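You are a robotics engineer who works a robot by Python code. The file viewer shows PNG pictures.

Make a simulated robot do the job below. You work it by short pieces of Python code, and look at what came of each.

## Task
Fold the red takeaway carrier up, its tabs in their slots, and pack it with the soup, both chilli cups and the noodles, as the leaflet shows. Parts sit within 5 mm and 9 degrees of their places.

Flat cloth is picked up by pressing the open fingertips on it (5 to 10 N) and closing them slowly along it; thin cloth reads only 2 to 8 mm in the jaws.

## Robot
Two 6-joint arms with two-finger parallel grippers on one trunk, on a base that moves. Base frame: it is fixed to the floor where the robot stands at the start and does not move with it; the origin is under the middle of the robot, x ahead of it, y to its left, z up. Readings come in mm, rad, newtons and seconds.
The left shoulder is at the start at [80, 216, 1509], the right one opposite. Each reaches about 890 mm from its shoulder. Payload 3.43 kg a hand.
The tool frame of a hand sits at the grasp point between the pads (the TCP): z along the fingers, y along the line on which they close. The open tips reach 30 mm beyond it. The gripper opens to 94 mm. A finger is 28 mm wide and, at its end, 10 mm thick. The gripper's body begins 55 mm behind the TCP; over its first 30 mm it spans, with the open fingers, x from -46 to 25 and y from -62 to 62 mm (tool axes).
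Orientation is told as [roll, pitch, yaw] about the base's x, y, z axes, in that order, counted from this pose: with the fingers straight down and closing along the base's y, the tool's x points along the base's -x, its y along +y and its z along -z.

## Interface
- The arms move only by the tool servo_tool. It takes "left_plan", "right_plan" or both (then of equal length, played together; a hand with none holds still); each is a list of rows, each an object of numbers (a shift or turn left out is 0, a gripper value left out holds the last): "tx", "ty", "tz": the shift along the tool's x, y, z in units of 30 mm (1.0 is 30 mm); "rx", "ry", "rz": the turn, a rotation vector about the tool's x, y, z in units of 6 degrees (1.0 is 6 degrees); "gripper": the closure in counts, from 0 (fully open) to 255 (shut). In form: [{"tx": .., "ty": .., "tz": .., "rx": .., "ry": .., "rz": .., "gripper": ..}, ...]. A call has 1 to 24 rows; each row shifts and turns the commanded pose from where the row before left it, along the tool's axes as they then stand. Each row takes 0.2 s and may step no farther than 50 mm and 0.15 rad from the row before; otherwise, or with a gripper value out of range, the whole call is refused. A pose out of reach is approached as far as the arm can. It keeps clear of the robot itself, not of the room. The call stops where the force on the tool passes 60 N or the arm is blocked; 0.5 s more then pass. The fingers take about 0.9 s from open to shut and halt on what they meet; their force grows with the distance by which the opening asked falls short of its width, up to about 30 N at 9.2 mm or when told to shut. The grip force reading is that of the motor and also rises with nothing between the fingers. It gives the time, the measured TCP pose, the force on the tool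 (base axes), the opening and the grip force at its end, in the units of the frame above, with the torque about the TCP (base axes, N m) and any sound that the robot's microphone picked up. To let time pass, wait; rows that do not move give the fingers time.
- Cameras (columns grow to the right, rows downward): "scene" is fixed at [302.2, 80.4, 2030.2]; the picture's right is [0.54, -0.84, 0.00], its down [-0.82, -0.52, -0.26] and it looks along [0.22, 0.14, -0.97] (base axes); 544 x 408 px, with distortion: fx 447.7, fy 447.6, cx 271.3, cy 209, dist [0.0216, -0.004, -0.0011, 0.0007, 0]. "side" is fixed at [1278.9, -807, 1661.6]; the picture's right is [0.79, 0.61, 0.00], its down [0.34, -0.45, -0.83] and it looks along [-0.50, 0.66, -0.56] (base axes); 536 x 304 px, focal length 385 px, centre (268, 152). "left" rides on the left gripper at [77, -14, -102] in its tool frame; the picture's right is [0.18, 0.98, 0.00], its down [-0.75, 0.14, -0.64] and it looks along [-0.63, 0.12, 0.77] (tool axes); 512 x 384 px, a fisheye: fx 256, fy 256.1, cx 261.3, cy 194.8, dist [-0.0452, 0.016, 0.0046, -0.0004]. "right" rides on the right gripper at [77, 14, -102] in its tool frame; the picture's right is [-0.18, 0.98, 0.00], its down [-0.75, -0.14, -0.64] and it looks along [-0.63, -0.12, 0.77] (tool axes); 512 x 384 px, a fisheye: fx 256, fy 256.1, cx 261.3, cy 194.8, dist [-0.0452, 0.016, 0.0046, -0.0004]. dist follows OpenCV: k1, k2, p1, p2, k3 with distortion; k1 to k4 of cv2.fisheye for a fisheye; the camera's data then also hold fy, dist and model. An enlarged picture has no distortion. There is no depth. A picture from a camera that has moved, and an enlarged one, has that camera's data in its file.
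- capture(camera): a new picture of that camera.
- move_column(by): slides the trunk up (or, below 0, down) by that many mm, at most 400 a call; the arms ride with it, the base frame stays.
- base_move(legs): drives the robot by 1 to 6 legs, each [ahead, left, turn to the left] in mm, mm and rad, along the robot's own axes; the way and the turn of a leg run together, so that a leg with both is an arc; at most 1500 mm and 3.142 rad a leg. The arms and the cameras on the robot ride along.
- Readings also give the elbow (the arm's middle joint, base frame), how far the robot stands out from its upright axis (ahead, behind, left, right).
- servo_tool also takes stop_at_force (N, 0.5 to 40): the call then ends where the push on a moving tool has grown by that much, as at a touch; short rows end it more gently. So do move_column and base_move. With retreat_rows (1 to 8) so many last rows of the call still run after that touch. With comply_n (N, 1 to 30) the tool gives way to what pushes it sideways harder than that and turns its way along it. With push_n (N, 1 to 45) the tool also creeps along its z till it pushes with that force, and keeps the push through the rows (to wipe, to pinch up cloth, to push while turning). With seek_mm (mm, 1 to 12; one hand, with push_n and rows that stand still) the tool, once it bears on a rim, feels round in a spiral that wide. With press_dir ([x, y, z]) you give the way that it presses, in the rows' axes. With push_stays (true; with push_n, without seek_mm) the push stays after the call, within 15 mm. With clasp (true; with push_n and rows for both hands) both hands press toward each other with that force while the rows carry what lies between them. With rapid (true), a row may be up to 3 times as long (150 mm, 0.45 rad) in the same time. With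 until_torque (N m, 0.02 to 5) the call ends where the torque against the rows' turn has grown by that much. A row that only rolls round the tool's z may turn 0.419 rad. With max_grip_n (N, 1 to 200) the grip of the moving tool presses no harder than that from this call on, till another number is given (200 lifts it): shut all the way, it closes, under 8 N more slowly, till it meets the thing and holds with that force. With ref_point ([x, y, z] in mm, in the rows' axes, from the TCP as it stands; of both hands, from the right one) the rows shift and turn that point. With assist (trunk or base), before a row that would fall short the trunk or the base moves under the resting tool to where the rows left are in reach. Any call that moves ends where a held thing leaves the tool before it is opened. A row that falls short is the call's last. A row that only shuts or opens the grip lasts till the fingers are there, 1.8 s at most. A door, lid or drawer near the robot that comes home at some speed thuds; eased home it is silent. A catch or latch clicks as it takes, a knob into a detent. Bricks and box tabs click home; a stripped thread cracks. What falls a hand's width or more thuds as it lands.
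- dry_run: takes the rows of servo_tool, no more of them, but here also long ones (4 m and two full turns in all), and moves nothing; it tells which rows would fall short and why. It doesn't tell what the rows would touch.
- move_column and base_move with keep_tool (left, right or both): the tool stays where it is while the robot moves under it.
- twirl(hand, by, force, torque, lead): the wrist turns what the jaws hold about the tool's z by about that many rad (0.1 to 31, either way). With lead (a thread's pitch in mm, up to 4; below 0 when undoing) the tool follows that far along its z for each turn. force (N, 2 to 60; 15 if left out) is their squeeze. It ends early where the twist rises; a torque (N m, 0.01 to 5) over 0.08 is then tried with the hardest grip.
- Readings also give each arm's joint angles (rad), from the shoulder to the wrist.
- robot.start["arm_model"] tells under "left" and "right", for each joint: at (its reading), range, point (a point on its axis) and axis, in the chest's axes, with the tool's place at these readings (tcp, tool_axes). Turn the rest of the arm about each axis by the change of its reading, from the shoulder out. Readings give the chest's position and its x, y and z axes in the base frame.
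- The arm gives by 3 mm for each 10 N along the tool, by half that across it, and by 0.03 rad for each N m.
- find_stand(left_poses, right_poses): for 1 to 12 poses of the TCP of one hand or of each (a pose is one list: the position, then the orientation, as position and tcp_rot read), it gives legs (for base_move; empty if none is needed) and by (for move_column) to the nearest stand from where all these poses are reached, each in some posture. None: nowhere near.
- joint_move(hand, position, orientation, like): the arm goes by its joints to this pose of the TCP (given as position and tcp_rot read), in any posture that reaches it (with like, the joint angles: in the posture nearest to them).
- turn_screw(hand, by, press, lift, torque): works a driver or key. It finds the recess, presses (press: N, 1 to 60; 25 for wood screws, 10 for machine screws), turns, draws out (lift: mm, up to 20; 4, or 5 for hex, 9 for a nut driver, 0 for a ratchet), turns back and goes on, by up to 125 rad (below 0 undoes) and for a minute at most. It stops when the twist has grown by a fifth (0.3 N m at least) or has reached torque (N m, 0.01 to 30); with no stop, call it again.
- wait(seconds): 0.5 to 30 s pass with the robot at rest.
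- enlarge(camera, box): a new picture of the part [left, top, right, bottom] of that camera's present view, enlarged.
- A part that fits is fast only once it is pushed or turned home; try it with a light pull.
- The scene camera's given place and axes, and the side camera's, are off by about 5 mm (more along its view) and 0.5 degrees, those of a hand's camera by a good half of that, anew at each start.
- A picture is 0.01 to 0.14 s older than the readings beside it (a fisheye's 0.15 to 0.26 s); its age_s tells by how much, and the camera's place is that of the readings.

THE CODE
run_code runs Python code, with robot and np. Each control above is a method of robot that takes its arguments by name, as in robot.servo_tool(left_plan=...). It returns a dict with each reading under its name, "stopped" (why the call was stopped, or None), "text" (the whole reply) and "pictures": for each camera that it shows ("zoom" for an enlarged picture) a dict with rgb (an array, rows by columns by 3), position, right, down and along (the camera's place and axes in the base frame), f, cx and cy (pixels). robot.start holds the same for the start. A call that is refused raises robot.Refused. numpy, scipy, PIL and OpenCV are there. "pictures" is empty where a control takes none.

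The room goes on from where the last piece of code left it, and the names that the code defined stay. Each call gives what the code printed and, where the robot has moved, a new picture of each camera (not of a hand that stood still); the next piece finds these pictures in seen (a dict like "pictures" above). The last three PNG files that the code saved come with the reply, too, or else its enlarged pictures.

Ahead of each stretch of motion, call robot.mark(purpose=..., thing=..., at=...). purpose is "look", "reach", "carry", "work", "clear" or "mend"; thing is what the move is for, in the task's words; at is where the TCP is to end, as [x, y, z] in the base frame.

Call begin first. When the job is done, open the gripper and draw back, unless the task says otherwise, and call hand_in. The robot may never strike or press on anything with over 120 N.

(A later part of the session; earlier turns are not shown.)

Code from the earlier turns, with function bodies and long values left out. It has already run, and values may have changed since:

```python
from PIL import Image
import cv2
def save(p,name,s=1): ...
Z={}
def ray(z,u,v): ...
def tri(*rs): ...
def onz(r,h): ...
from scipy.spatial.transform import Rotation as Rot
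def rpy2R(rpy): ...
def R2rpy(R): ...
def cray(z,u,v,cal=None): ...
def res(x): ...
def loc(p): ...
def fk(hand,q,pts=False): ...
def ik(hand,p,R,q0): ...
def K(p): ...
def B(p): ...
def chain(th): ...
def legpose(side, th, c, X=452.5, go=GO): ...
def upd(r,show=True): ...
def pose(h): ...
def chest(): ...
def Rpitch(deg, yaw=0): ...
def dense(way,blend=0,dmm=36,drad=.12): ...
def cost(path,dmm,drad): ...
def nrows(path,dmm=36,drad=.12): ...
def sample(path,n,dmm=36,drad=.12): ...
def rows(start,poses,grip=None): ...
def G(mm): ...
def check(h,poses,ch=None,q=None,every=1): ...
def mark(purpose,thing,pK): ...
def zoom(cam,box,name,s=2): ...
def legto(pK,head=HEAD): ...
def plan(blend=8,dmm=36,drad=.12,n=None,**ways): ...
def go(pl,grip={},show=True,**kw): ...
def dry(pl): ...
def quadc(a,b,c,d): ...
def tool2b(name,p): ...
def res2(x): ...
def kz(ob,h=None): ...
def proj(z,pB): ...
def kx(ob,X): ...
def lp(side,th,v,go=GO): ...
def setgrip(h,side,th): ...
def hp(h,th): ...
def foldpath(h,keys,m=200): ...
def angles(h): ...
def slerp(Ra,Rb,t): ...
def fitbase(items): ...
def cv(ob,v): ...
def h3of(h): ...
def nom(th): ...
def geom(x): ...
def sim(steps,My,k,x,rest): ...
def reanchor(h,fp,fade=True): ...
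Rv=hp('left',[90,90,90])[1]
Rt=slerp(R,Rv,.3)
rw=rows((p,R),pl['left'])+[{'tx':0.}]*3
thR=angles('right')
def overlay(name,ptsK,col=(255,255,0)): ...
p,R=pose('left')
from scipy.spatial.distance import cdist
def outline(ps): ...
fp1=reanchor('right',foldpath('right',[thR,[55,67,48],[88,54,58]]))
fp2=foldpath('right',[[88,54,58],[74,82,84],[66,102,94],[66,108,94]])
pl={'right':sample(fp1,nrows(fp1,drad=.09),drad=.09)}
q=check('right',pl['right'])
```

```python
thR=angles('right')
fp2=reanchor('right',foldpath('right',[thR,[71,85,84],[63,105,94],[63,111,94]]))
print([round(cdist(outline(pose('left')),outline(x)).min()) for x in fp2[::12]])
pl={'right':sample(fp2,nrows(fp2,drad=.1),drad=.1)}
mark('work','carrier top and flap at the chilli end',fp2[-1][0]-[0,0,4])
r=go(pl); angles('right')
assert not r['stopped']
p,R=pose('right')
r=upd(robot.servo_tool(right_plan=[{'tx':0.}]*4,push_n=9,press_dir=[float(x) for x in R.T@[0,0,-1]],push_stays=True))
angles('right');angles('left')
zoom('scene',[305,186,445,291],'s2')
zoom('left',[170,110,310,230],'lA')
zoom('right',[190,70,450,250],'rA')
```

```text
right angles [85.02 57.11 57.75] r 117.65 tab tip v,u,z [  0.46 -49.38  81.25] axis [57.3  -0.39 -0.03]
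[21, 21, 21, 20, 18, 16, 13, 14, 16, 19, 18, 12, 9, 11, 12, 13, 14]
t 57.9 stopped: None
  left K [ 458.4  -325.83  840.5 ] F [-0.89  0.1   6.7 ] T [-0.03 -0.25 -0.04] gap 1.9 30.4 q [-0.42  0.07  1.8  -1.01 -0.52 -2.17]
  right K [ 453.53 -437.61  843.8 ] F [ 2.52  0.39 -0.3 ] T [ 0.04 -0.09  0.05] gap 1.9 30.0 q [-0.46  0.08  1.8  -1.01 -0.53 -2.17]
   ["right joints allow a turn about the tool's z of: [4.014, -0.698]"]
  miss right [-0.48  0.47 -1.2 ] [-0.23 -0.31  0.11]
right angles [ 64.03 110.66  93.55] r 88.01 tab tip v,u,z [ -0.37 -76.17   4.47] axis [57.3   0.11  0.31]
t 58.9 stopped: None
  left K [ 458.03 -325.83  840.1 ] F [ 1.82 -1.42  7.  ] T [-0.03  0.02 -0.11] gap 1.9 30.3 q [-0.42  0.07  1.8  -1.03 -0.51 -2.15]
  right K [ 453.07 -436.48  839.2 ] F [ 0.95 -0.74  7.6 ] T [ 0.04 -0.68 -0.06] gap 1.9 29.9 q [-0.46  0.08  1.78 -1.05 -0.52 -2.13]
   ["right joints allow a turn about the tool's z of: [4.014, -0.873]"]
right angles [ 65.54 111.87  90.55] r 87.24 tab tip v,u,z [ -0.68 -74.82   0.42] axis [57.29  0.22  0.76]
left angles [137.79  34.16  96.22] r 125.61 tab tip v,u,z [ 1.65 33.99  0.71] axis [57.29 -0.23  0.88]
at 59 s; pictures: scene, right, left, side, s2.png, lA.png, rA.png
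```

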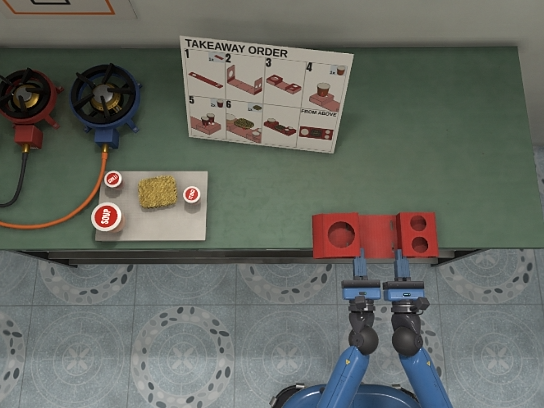

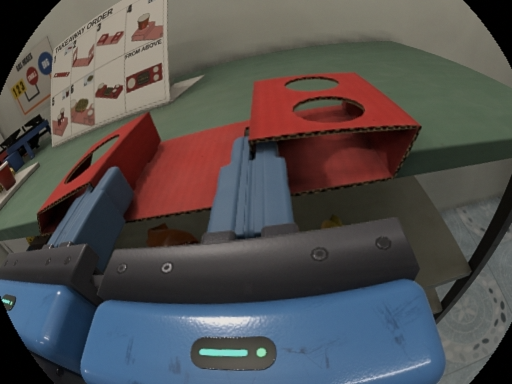

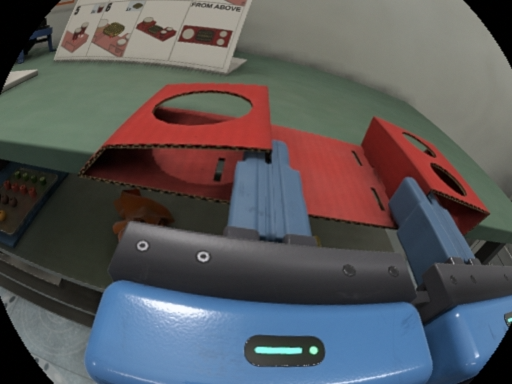

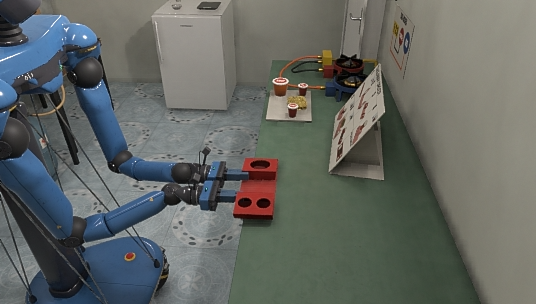

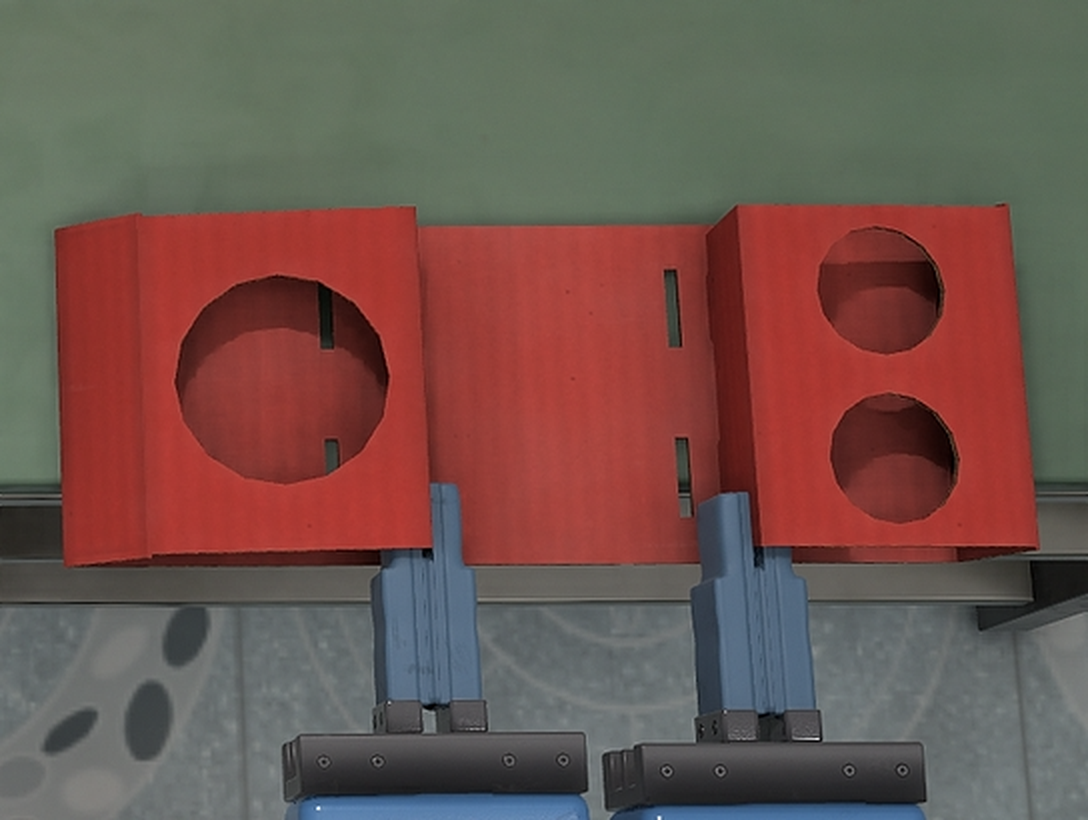

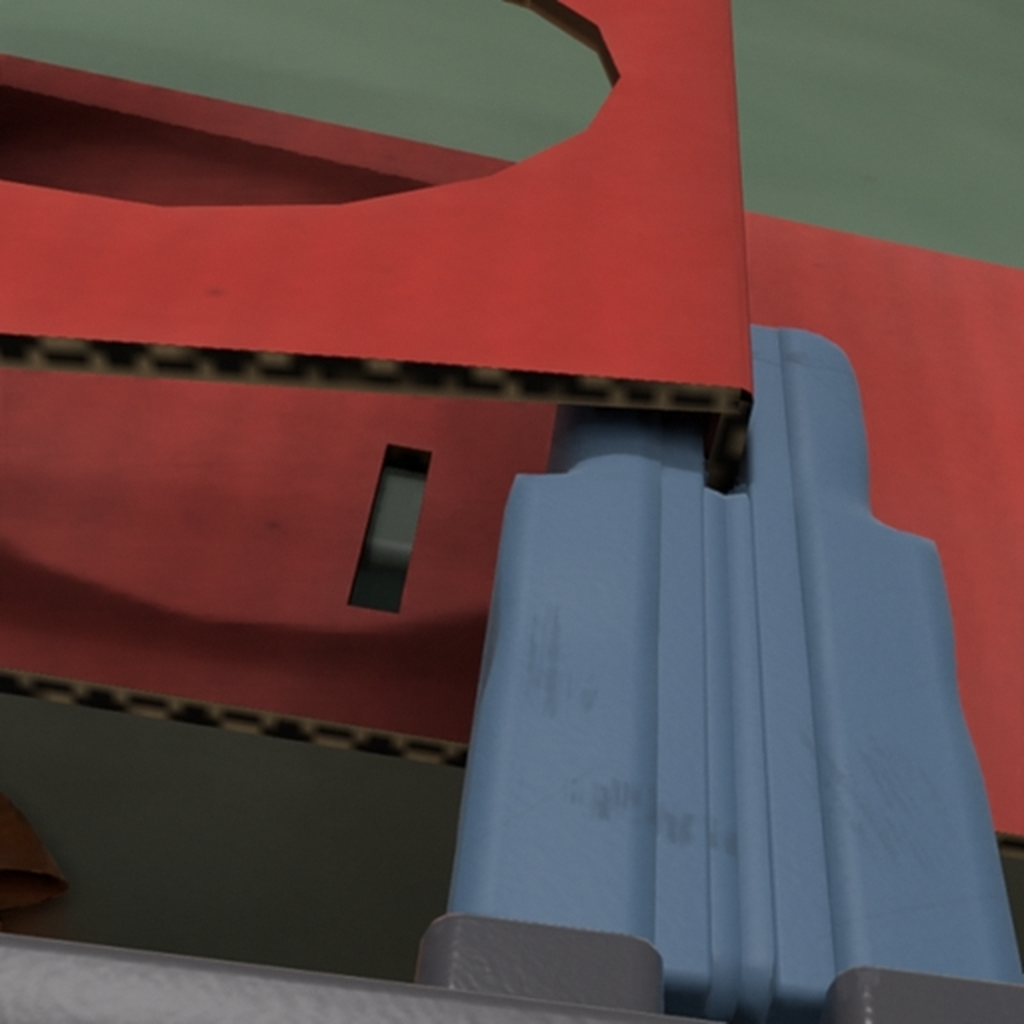

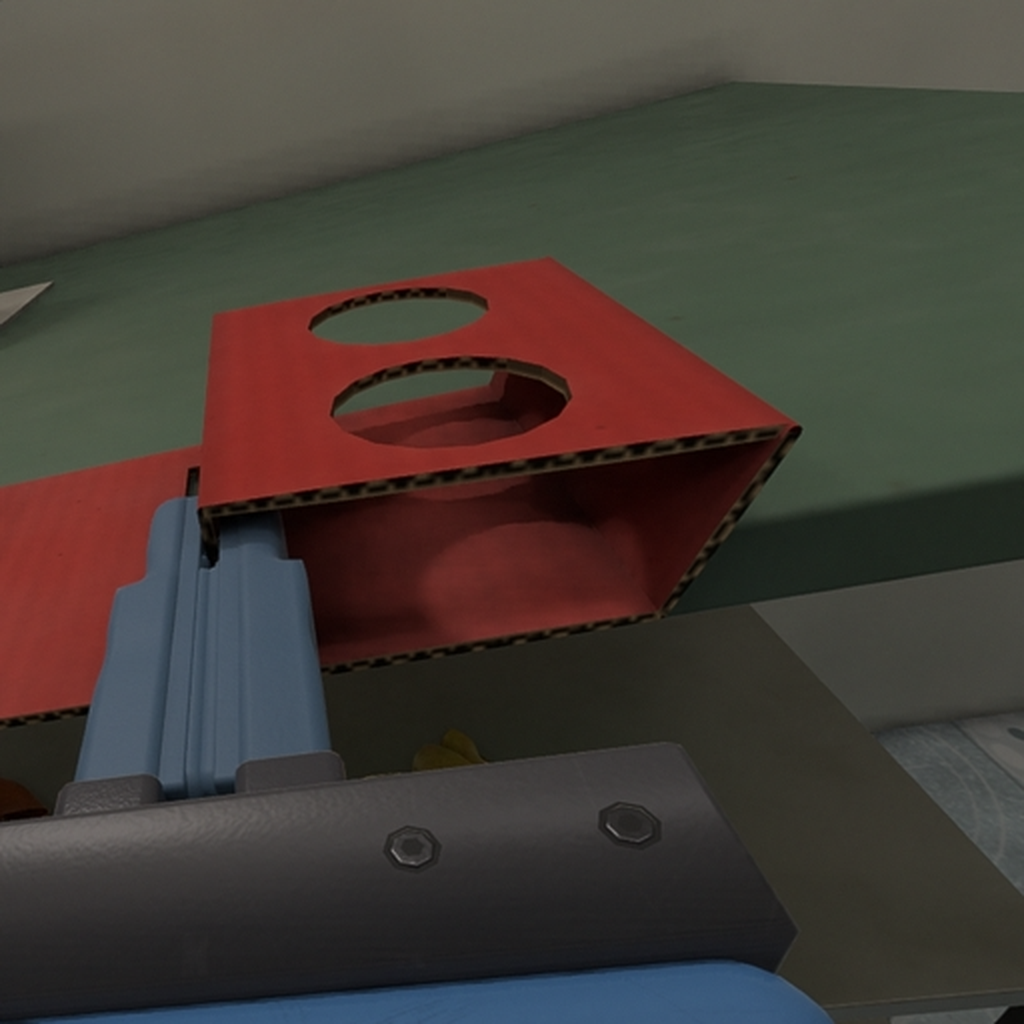

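```python
cK,CR=fitbase([((30,-61.1),('s2',673,308.5)),((-30,-61.1),('s2',684,477.5)),((16.1,61.1),('s2',327.5,350)),((-16.1,61.1),('s2',332,438))])
p,R=pose('left'); sl=kz(('lA',*quadc((386,444),(431,452),(400,613),(347,604)))); print(sl,R.T@(sl-p),cK+CR@[-30,61.1,0])
o,d=cray('lA',728,455); o=R.T@(K(o)-p); d=R.T@K(d); print(o+d*(8-o[2])/d[2])
angles('left')
pt,Rt=hp('left',[90,90,90]); pt=pt+[1,0,0]; pt[2]=p[2]+4; print(pt)
mark('work','tabs at the soup end',pt-[0,0,6])
pl=plan(left=[(p+[0,3,4.5],slerp(R,Rt,.1)),(pt,Rt)],dmm=5,blend=4)
r=go(pl); angles('left'); angles('right')
zoom('scene',[305,196,415,278],'s2')
zoom('side',[215,145,305,200],'d1')
zoom('right',[60,100,200,230],'rA')
```

```text
centre [ 522.33 -361.07] yaw 0.11740221733127072 res [ 0.18 -0.28 -0.13  0.04 -0.42  0.21  0.37  0.03]
[ 492.38 -298.13  822.59] [-17.2  -28.05  34.22] [ 492.21 -300.03  821.35]
[12.18 -1.34  8.  ]
left angles [136.18  36.23  95.77] r 125.04 tab tip v,u,z [ 1.86 34.58  0.71] axis [57.29  0.15  0.88]
[ 457.41 -299.8   844.1 ]
t 60.7 stopped: None
  left K [ 455.92 -299.89  840.7 ] F [ 1.02 -2.1   0.2 ] T [-0.01 -0.22 -0.03] gap 1.9 30.3 q [-0.35  0.04  1.84 -0.89 -0.48 -2.3 ]
  right K [ 453.01 -436.2   839.6 ] F [ 0.48 -0.55  9.3 ] T [ 0.04 -0.18  0.01] gap 1.9 30.0 q [-0.46  0.08  1.79 -1.02 -0.53 -2.16]
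   ["left joints allow a turn about the tool's z of: [0.698, -5.236]"]
  miss left [-1.49 -0.09 -3.4 ] [-0.15 -0.    0.14]
left angles [89.83 89.64 90.39] r 100.94 tab tip v,u,z [-0.49 61.07  0.28] axis [57.3   0.14  0.  ]
right angles [ 66.91 110.97  90.14] r 87.81 tab tip v,u,z [ -0.03 -74.04   0.  ] axis [57.3   0.55  0.08]
at 61 s; pictures: scene, right, left, side, s2.png, d1.png, rA.png
```

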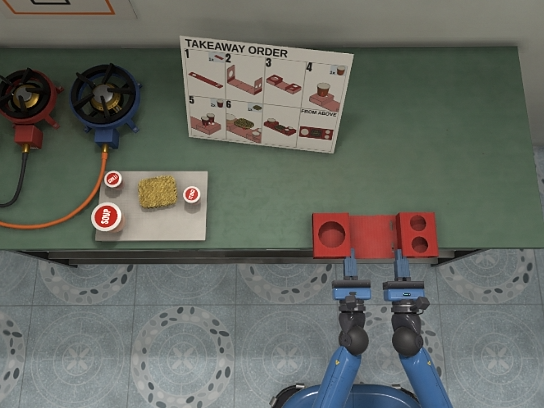

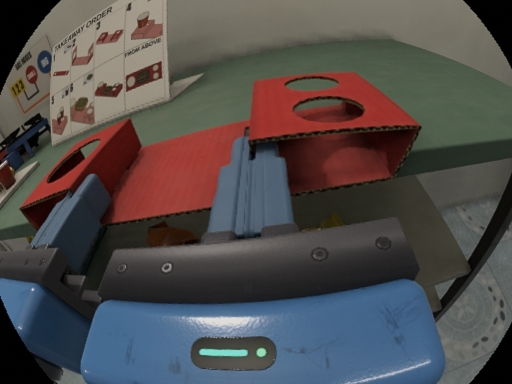

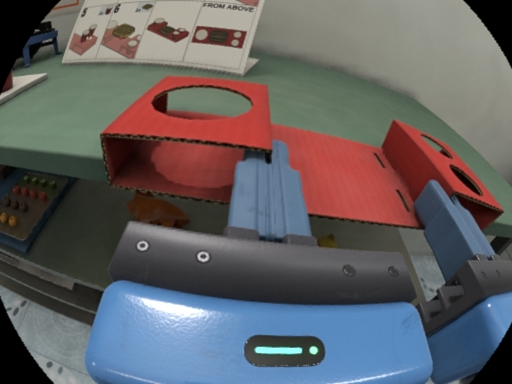

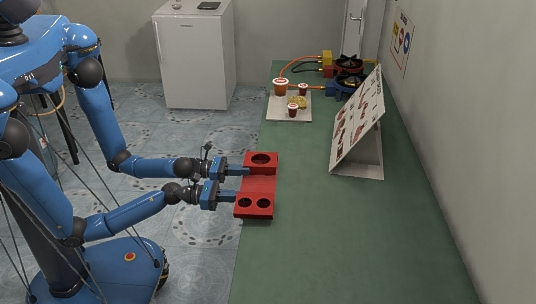

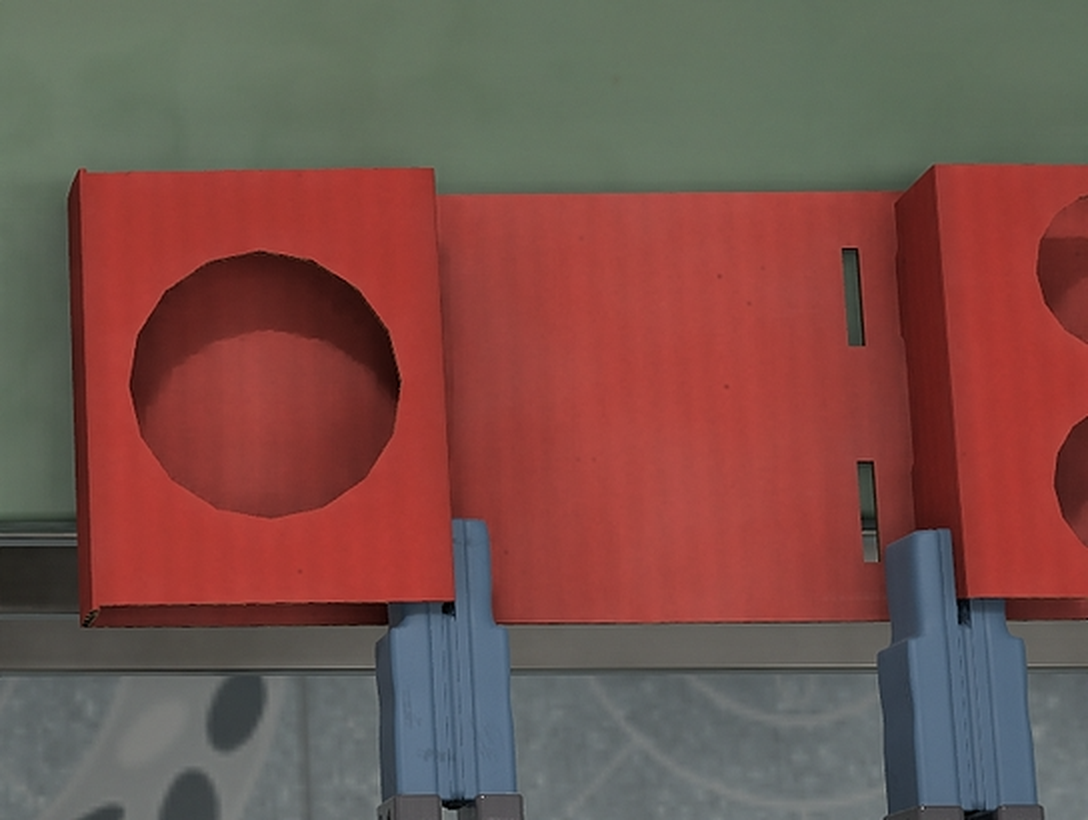

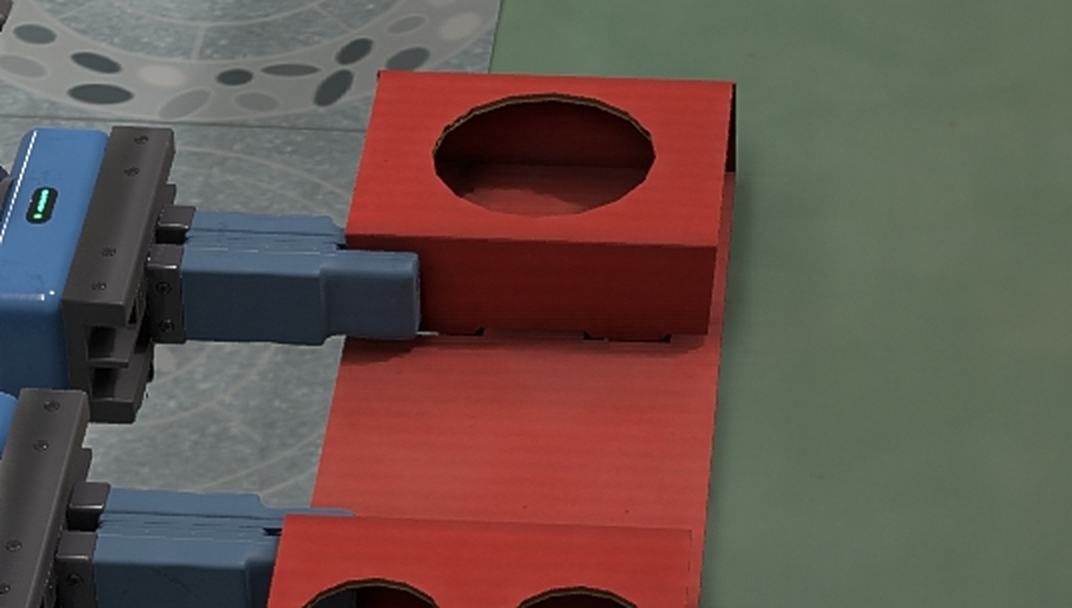

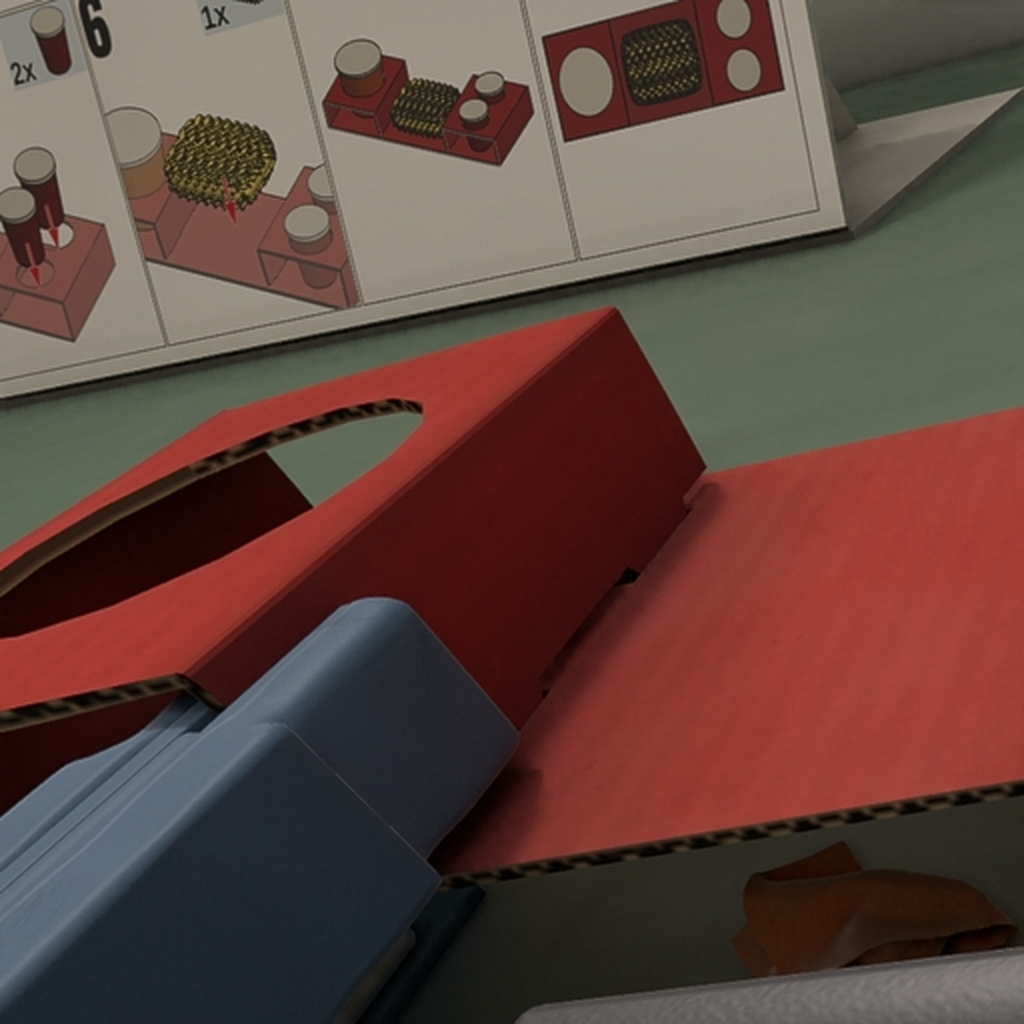

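```python
p,R=pose('left')
mark('work','tabs at the soup end',p-[0,0,2.5])
r=upd(robot.servo_tool(left_plan=[{'tx':0.}]*5,push_n=12,press_dir=[float(x) for x in R.T@[0,0,-1]],push_stays=True))
angles('left'); print([k for k in r if k not in robot.start])
zoom('side',[215,145,305,200],'d1')
zoom('right',[60,100,200,230],'rA')
```

```text
t 62.0 stopped: None
  left K [ 455.47 -299.48  837.5 ] F [ 1.52 -2.06 12.9 ] T [ 0.4  -0.18 -0.01] gap 1.9 29.7 q [-0.35  0.04  1.83 -0.94 -0.46 -2.27]
  right K [ 451.13 -436.17  838.8 ] F [2.72 0.14 7.9 ] T [ 0.06 -0.72 -0.04] gap 1.9 30.6 q [-0.46  0.08  1.78 -1.04 -0.52 -2.13]
   ["left joints allow a turn about the tool's z of: [0.698, -5.236]", 'heard: click, click']
left angles [89.96 91.05 89.51] r 100.11 tab tip v,u,z [-0.75 61.42 -2.26] axis [57.3  -0.11  0.58]
['left_mean force', 'left_still pressing with', 'right_mean force', 'right_still pressing with', "left joints allow a turn about the tool's z of", 'heard']
at 62 s; pictures: scene, right, left, side, d1.png, rA.png
```

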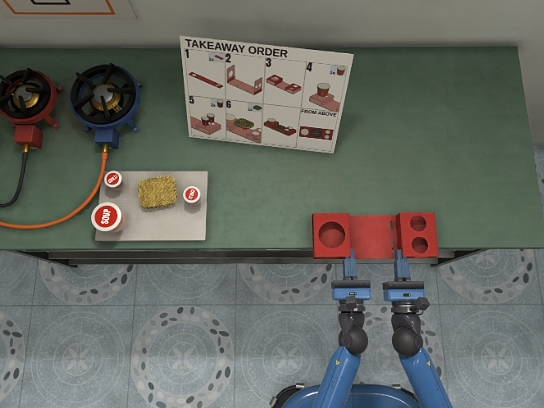

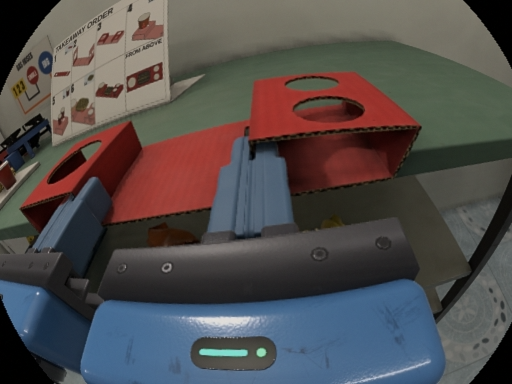

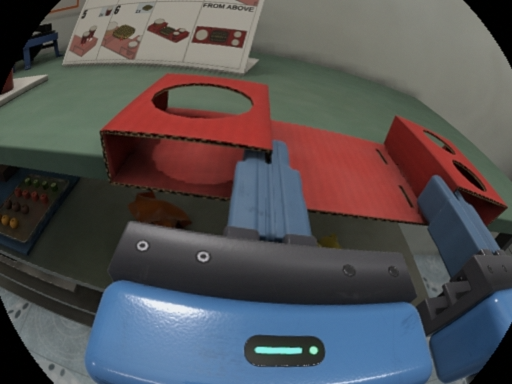

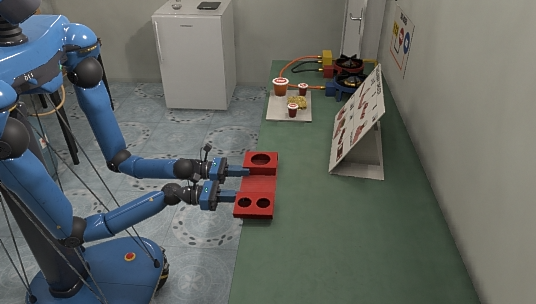

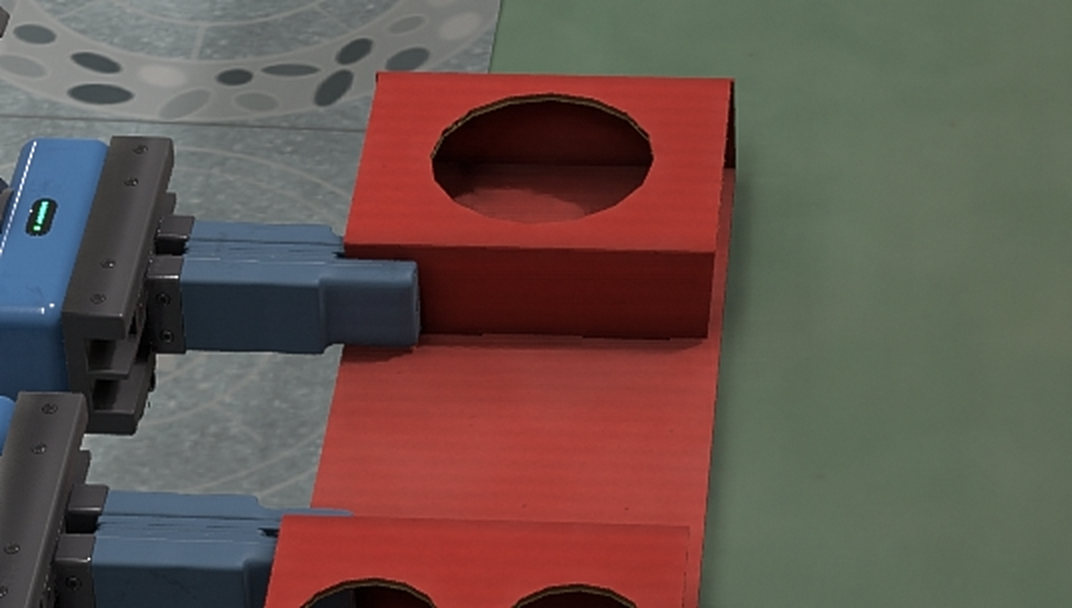

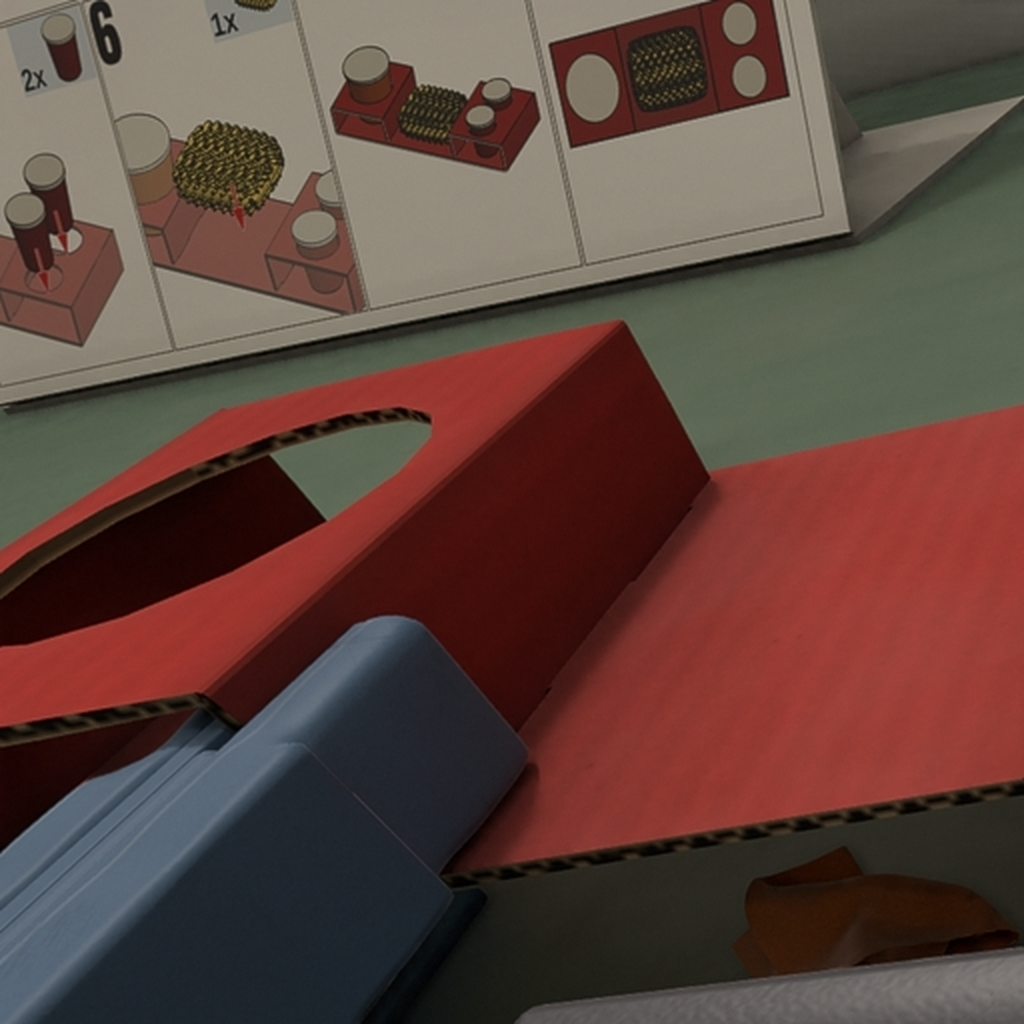

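```python
zoom('scene',[370,205,445,262],'s2')
zoom('left',[350,110,480,240],'lA')
angles('right')
```

```text
right angles [ 67.01 110.95  89.96] r 87.83 tab tip v,u,z [ -1.73 -73.91  -0.09] axis [57.29  0.6   0.66]
at 62 s; pictures: s2.png, lA.png
```

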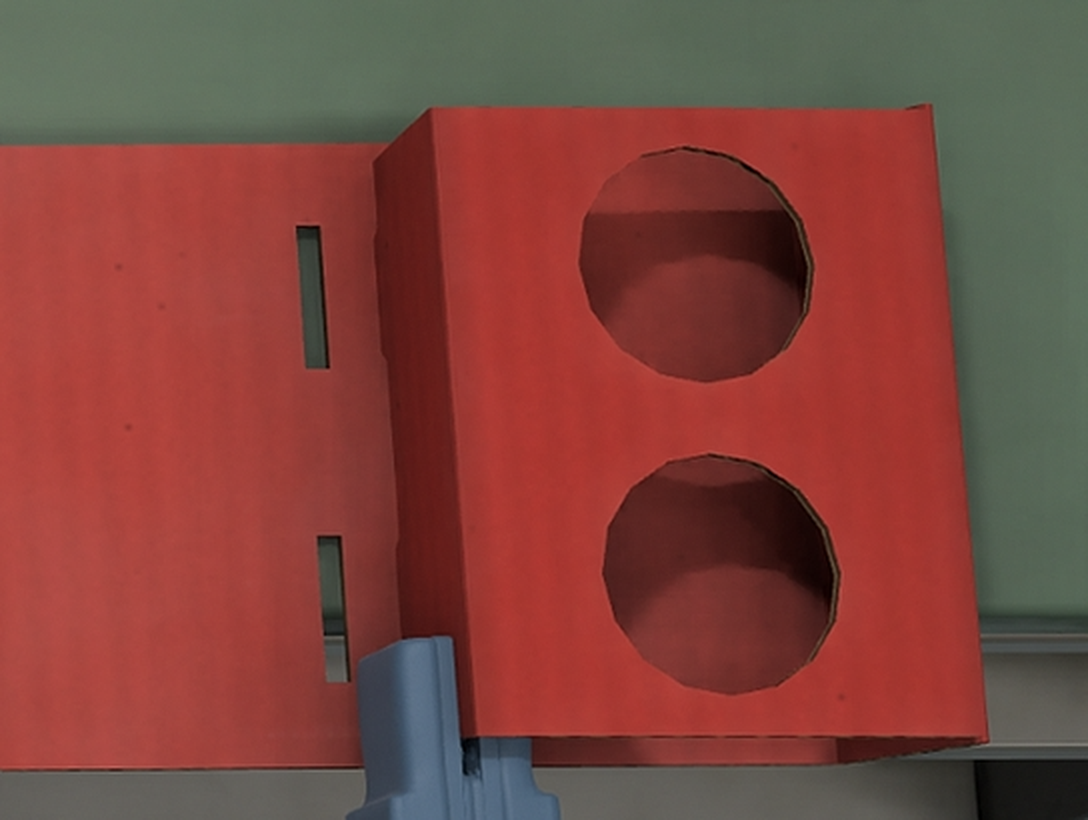

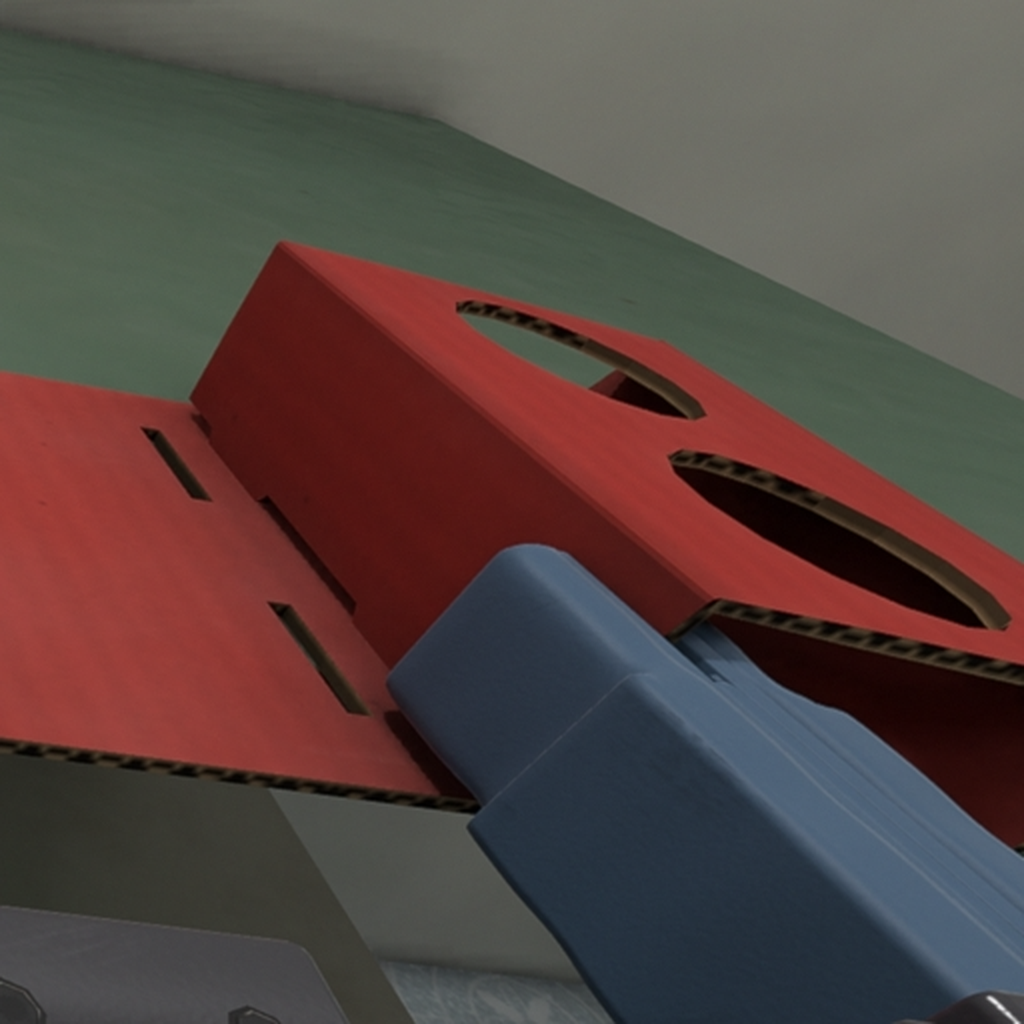

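```python
print(kz(('s2',313,297))-kz(('s2',378,297)),kz(('s2',332,590))-kz(('s2',398,590)))
p,R=pose('right'); Rt=Rot.from_euler('x',-2.1,degrees=True).as_matrix()@R; pt=p+[0,14.7,4.5]
mark('work','tabs at the chilli end',pt-[0,0,7])
pl=plan(right=[(p+[0,2,5],slerp(R,Rt,.1)),(pt,Rt)],dmm=4,blend=4)
r=go(pl); angles('left'); angles('right')
zoom('scene',[370,205,445,262],'s2')
zoom('left',[330,110,460,240],'lA')
```

```text
[ 0.02 12.46  0.  ] [ 0.02 12.5   0.  ]
t 63.7 stopped: None
  left K [ 455.36 -299.29  837.6 ] F [-1.65  1.31 12.  ] T [ 0.21 -0.69 -0.05] gap 1.9 30.1 q [-0.35  0.04  1.83 -0.92 -0.46 -2.29]
  right K [ 451.83 -425.18  839.8 ] F [ 0.44 -4.1   2.  ] T [ 0.09  0.18 -0.16] gap 1.9 30.6 q [-0.49  0.09  1.77 -1.06 -0.55 -2.15]
   ["right joints allow a turn about the tool's z of: [5.061, -0.873]"]
  miss right [ 0.7  -3.71 -3.5 ] [ 0.11  0.56 -0.19]
left angles [89.47 91.7  89.17] r 99.72 tab tip v,u,z [-0.97 61.63 -2.53] axis [57.3  -0.05  0.25]
right angles [85.63 93.82 90.46] r 98.45 tab tip v,u,z [ -1.19 -63.75   0.2 ] axis [57.3   0.44  0.08]
at 64 s; pictures: scene, right, left, side, s2.png, lA.png
```

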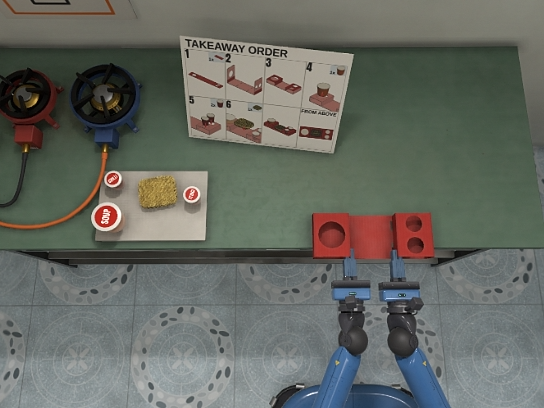

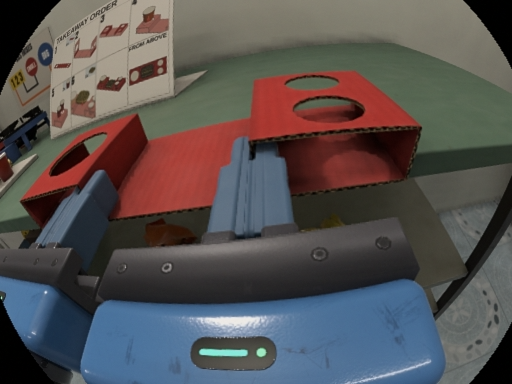

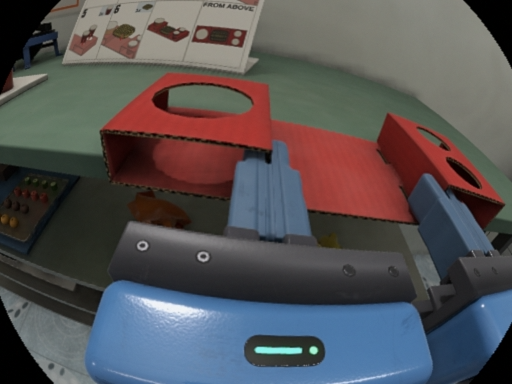

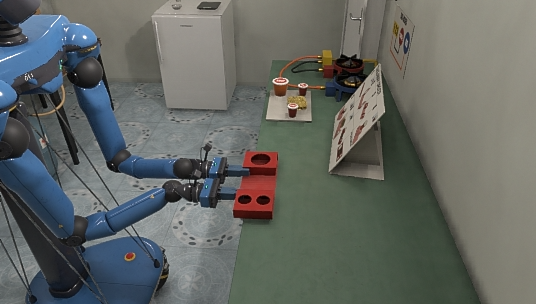

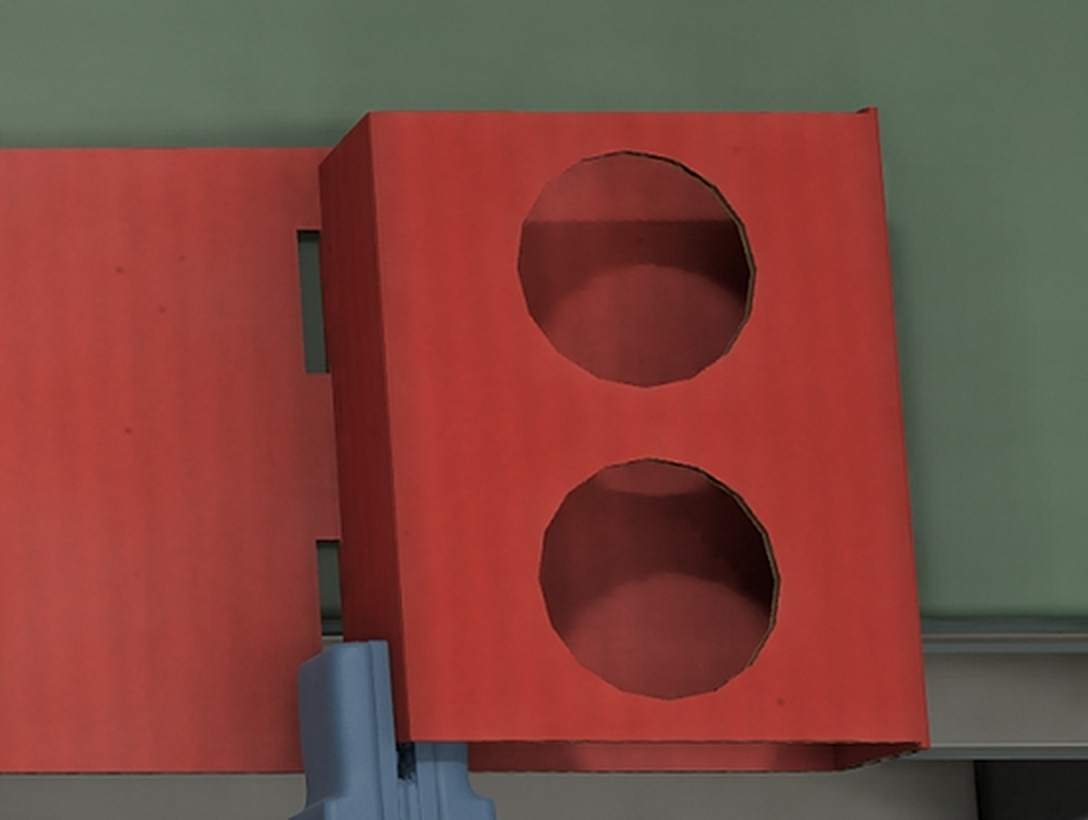

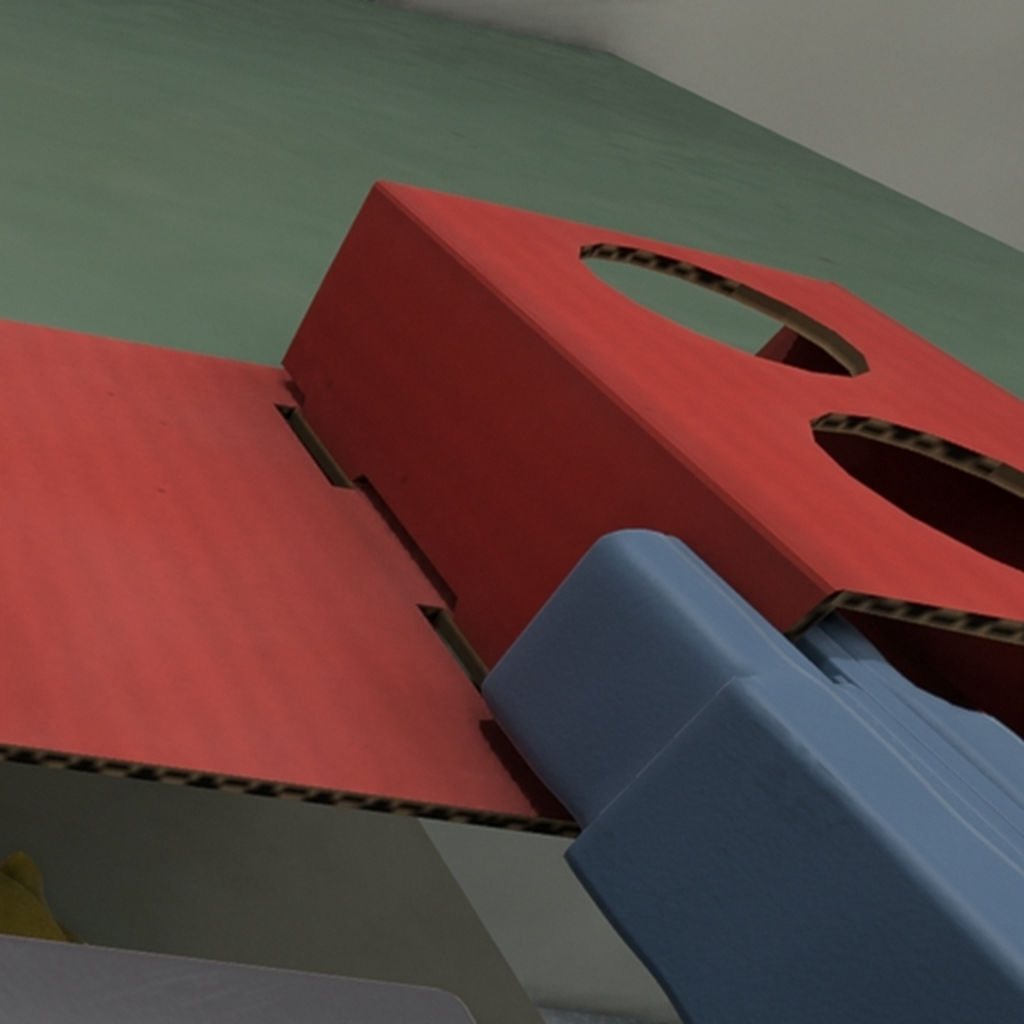

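```python
p,R=pose('right')
r=upd(robot.servo_tool(right_plan=rows((p,R),[(p+[0,1.3*i,.1*i],R) for i in(1,2,3)])))
angles('right')
zoom('scene',[370,205,445,262],'s2')
zoom('left',[330,110,460,240],'lA')
```

```text
t 64.5 stopped: None
  left K [ 455.33 -299.15  837.6 ] F [-0.54  0.83 11.1 ] T [ 0.23 -0.69 -0.03] gap 1.9 29.8 q [-0.35  0.04  1.83 -0.92 -0.47 -2.29]
  right K [ 452.65 -421.89  839.2 ] F [ 0.24 -4.21  2.1 ] T [ 0.02  0.31 -0.16] gap 1.9 29.6 q [-0.49  0.1   1.77 -1.06 -0.56 -2.15]
   ["right joints allow a turn about the tool's z of: [5.061, -0.873]", 'heard: click, click']
right angles [91.3  88.63 90.06] r 101.53 tab tip v,u,z [ -0.39 -60.22  -0.5 ] axis [57.3   0.66 -0.  ]
at 65 s; pictures: scene, right, side, s2.png, lA.png
```

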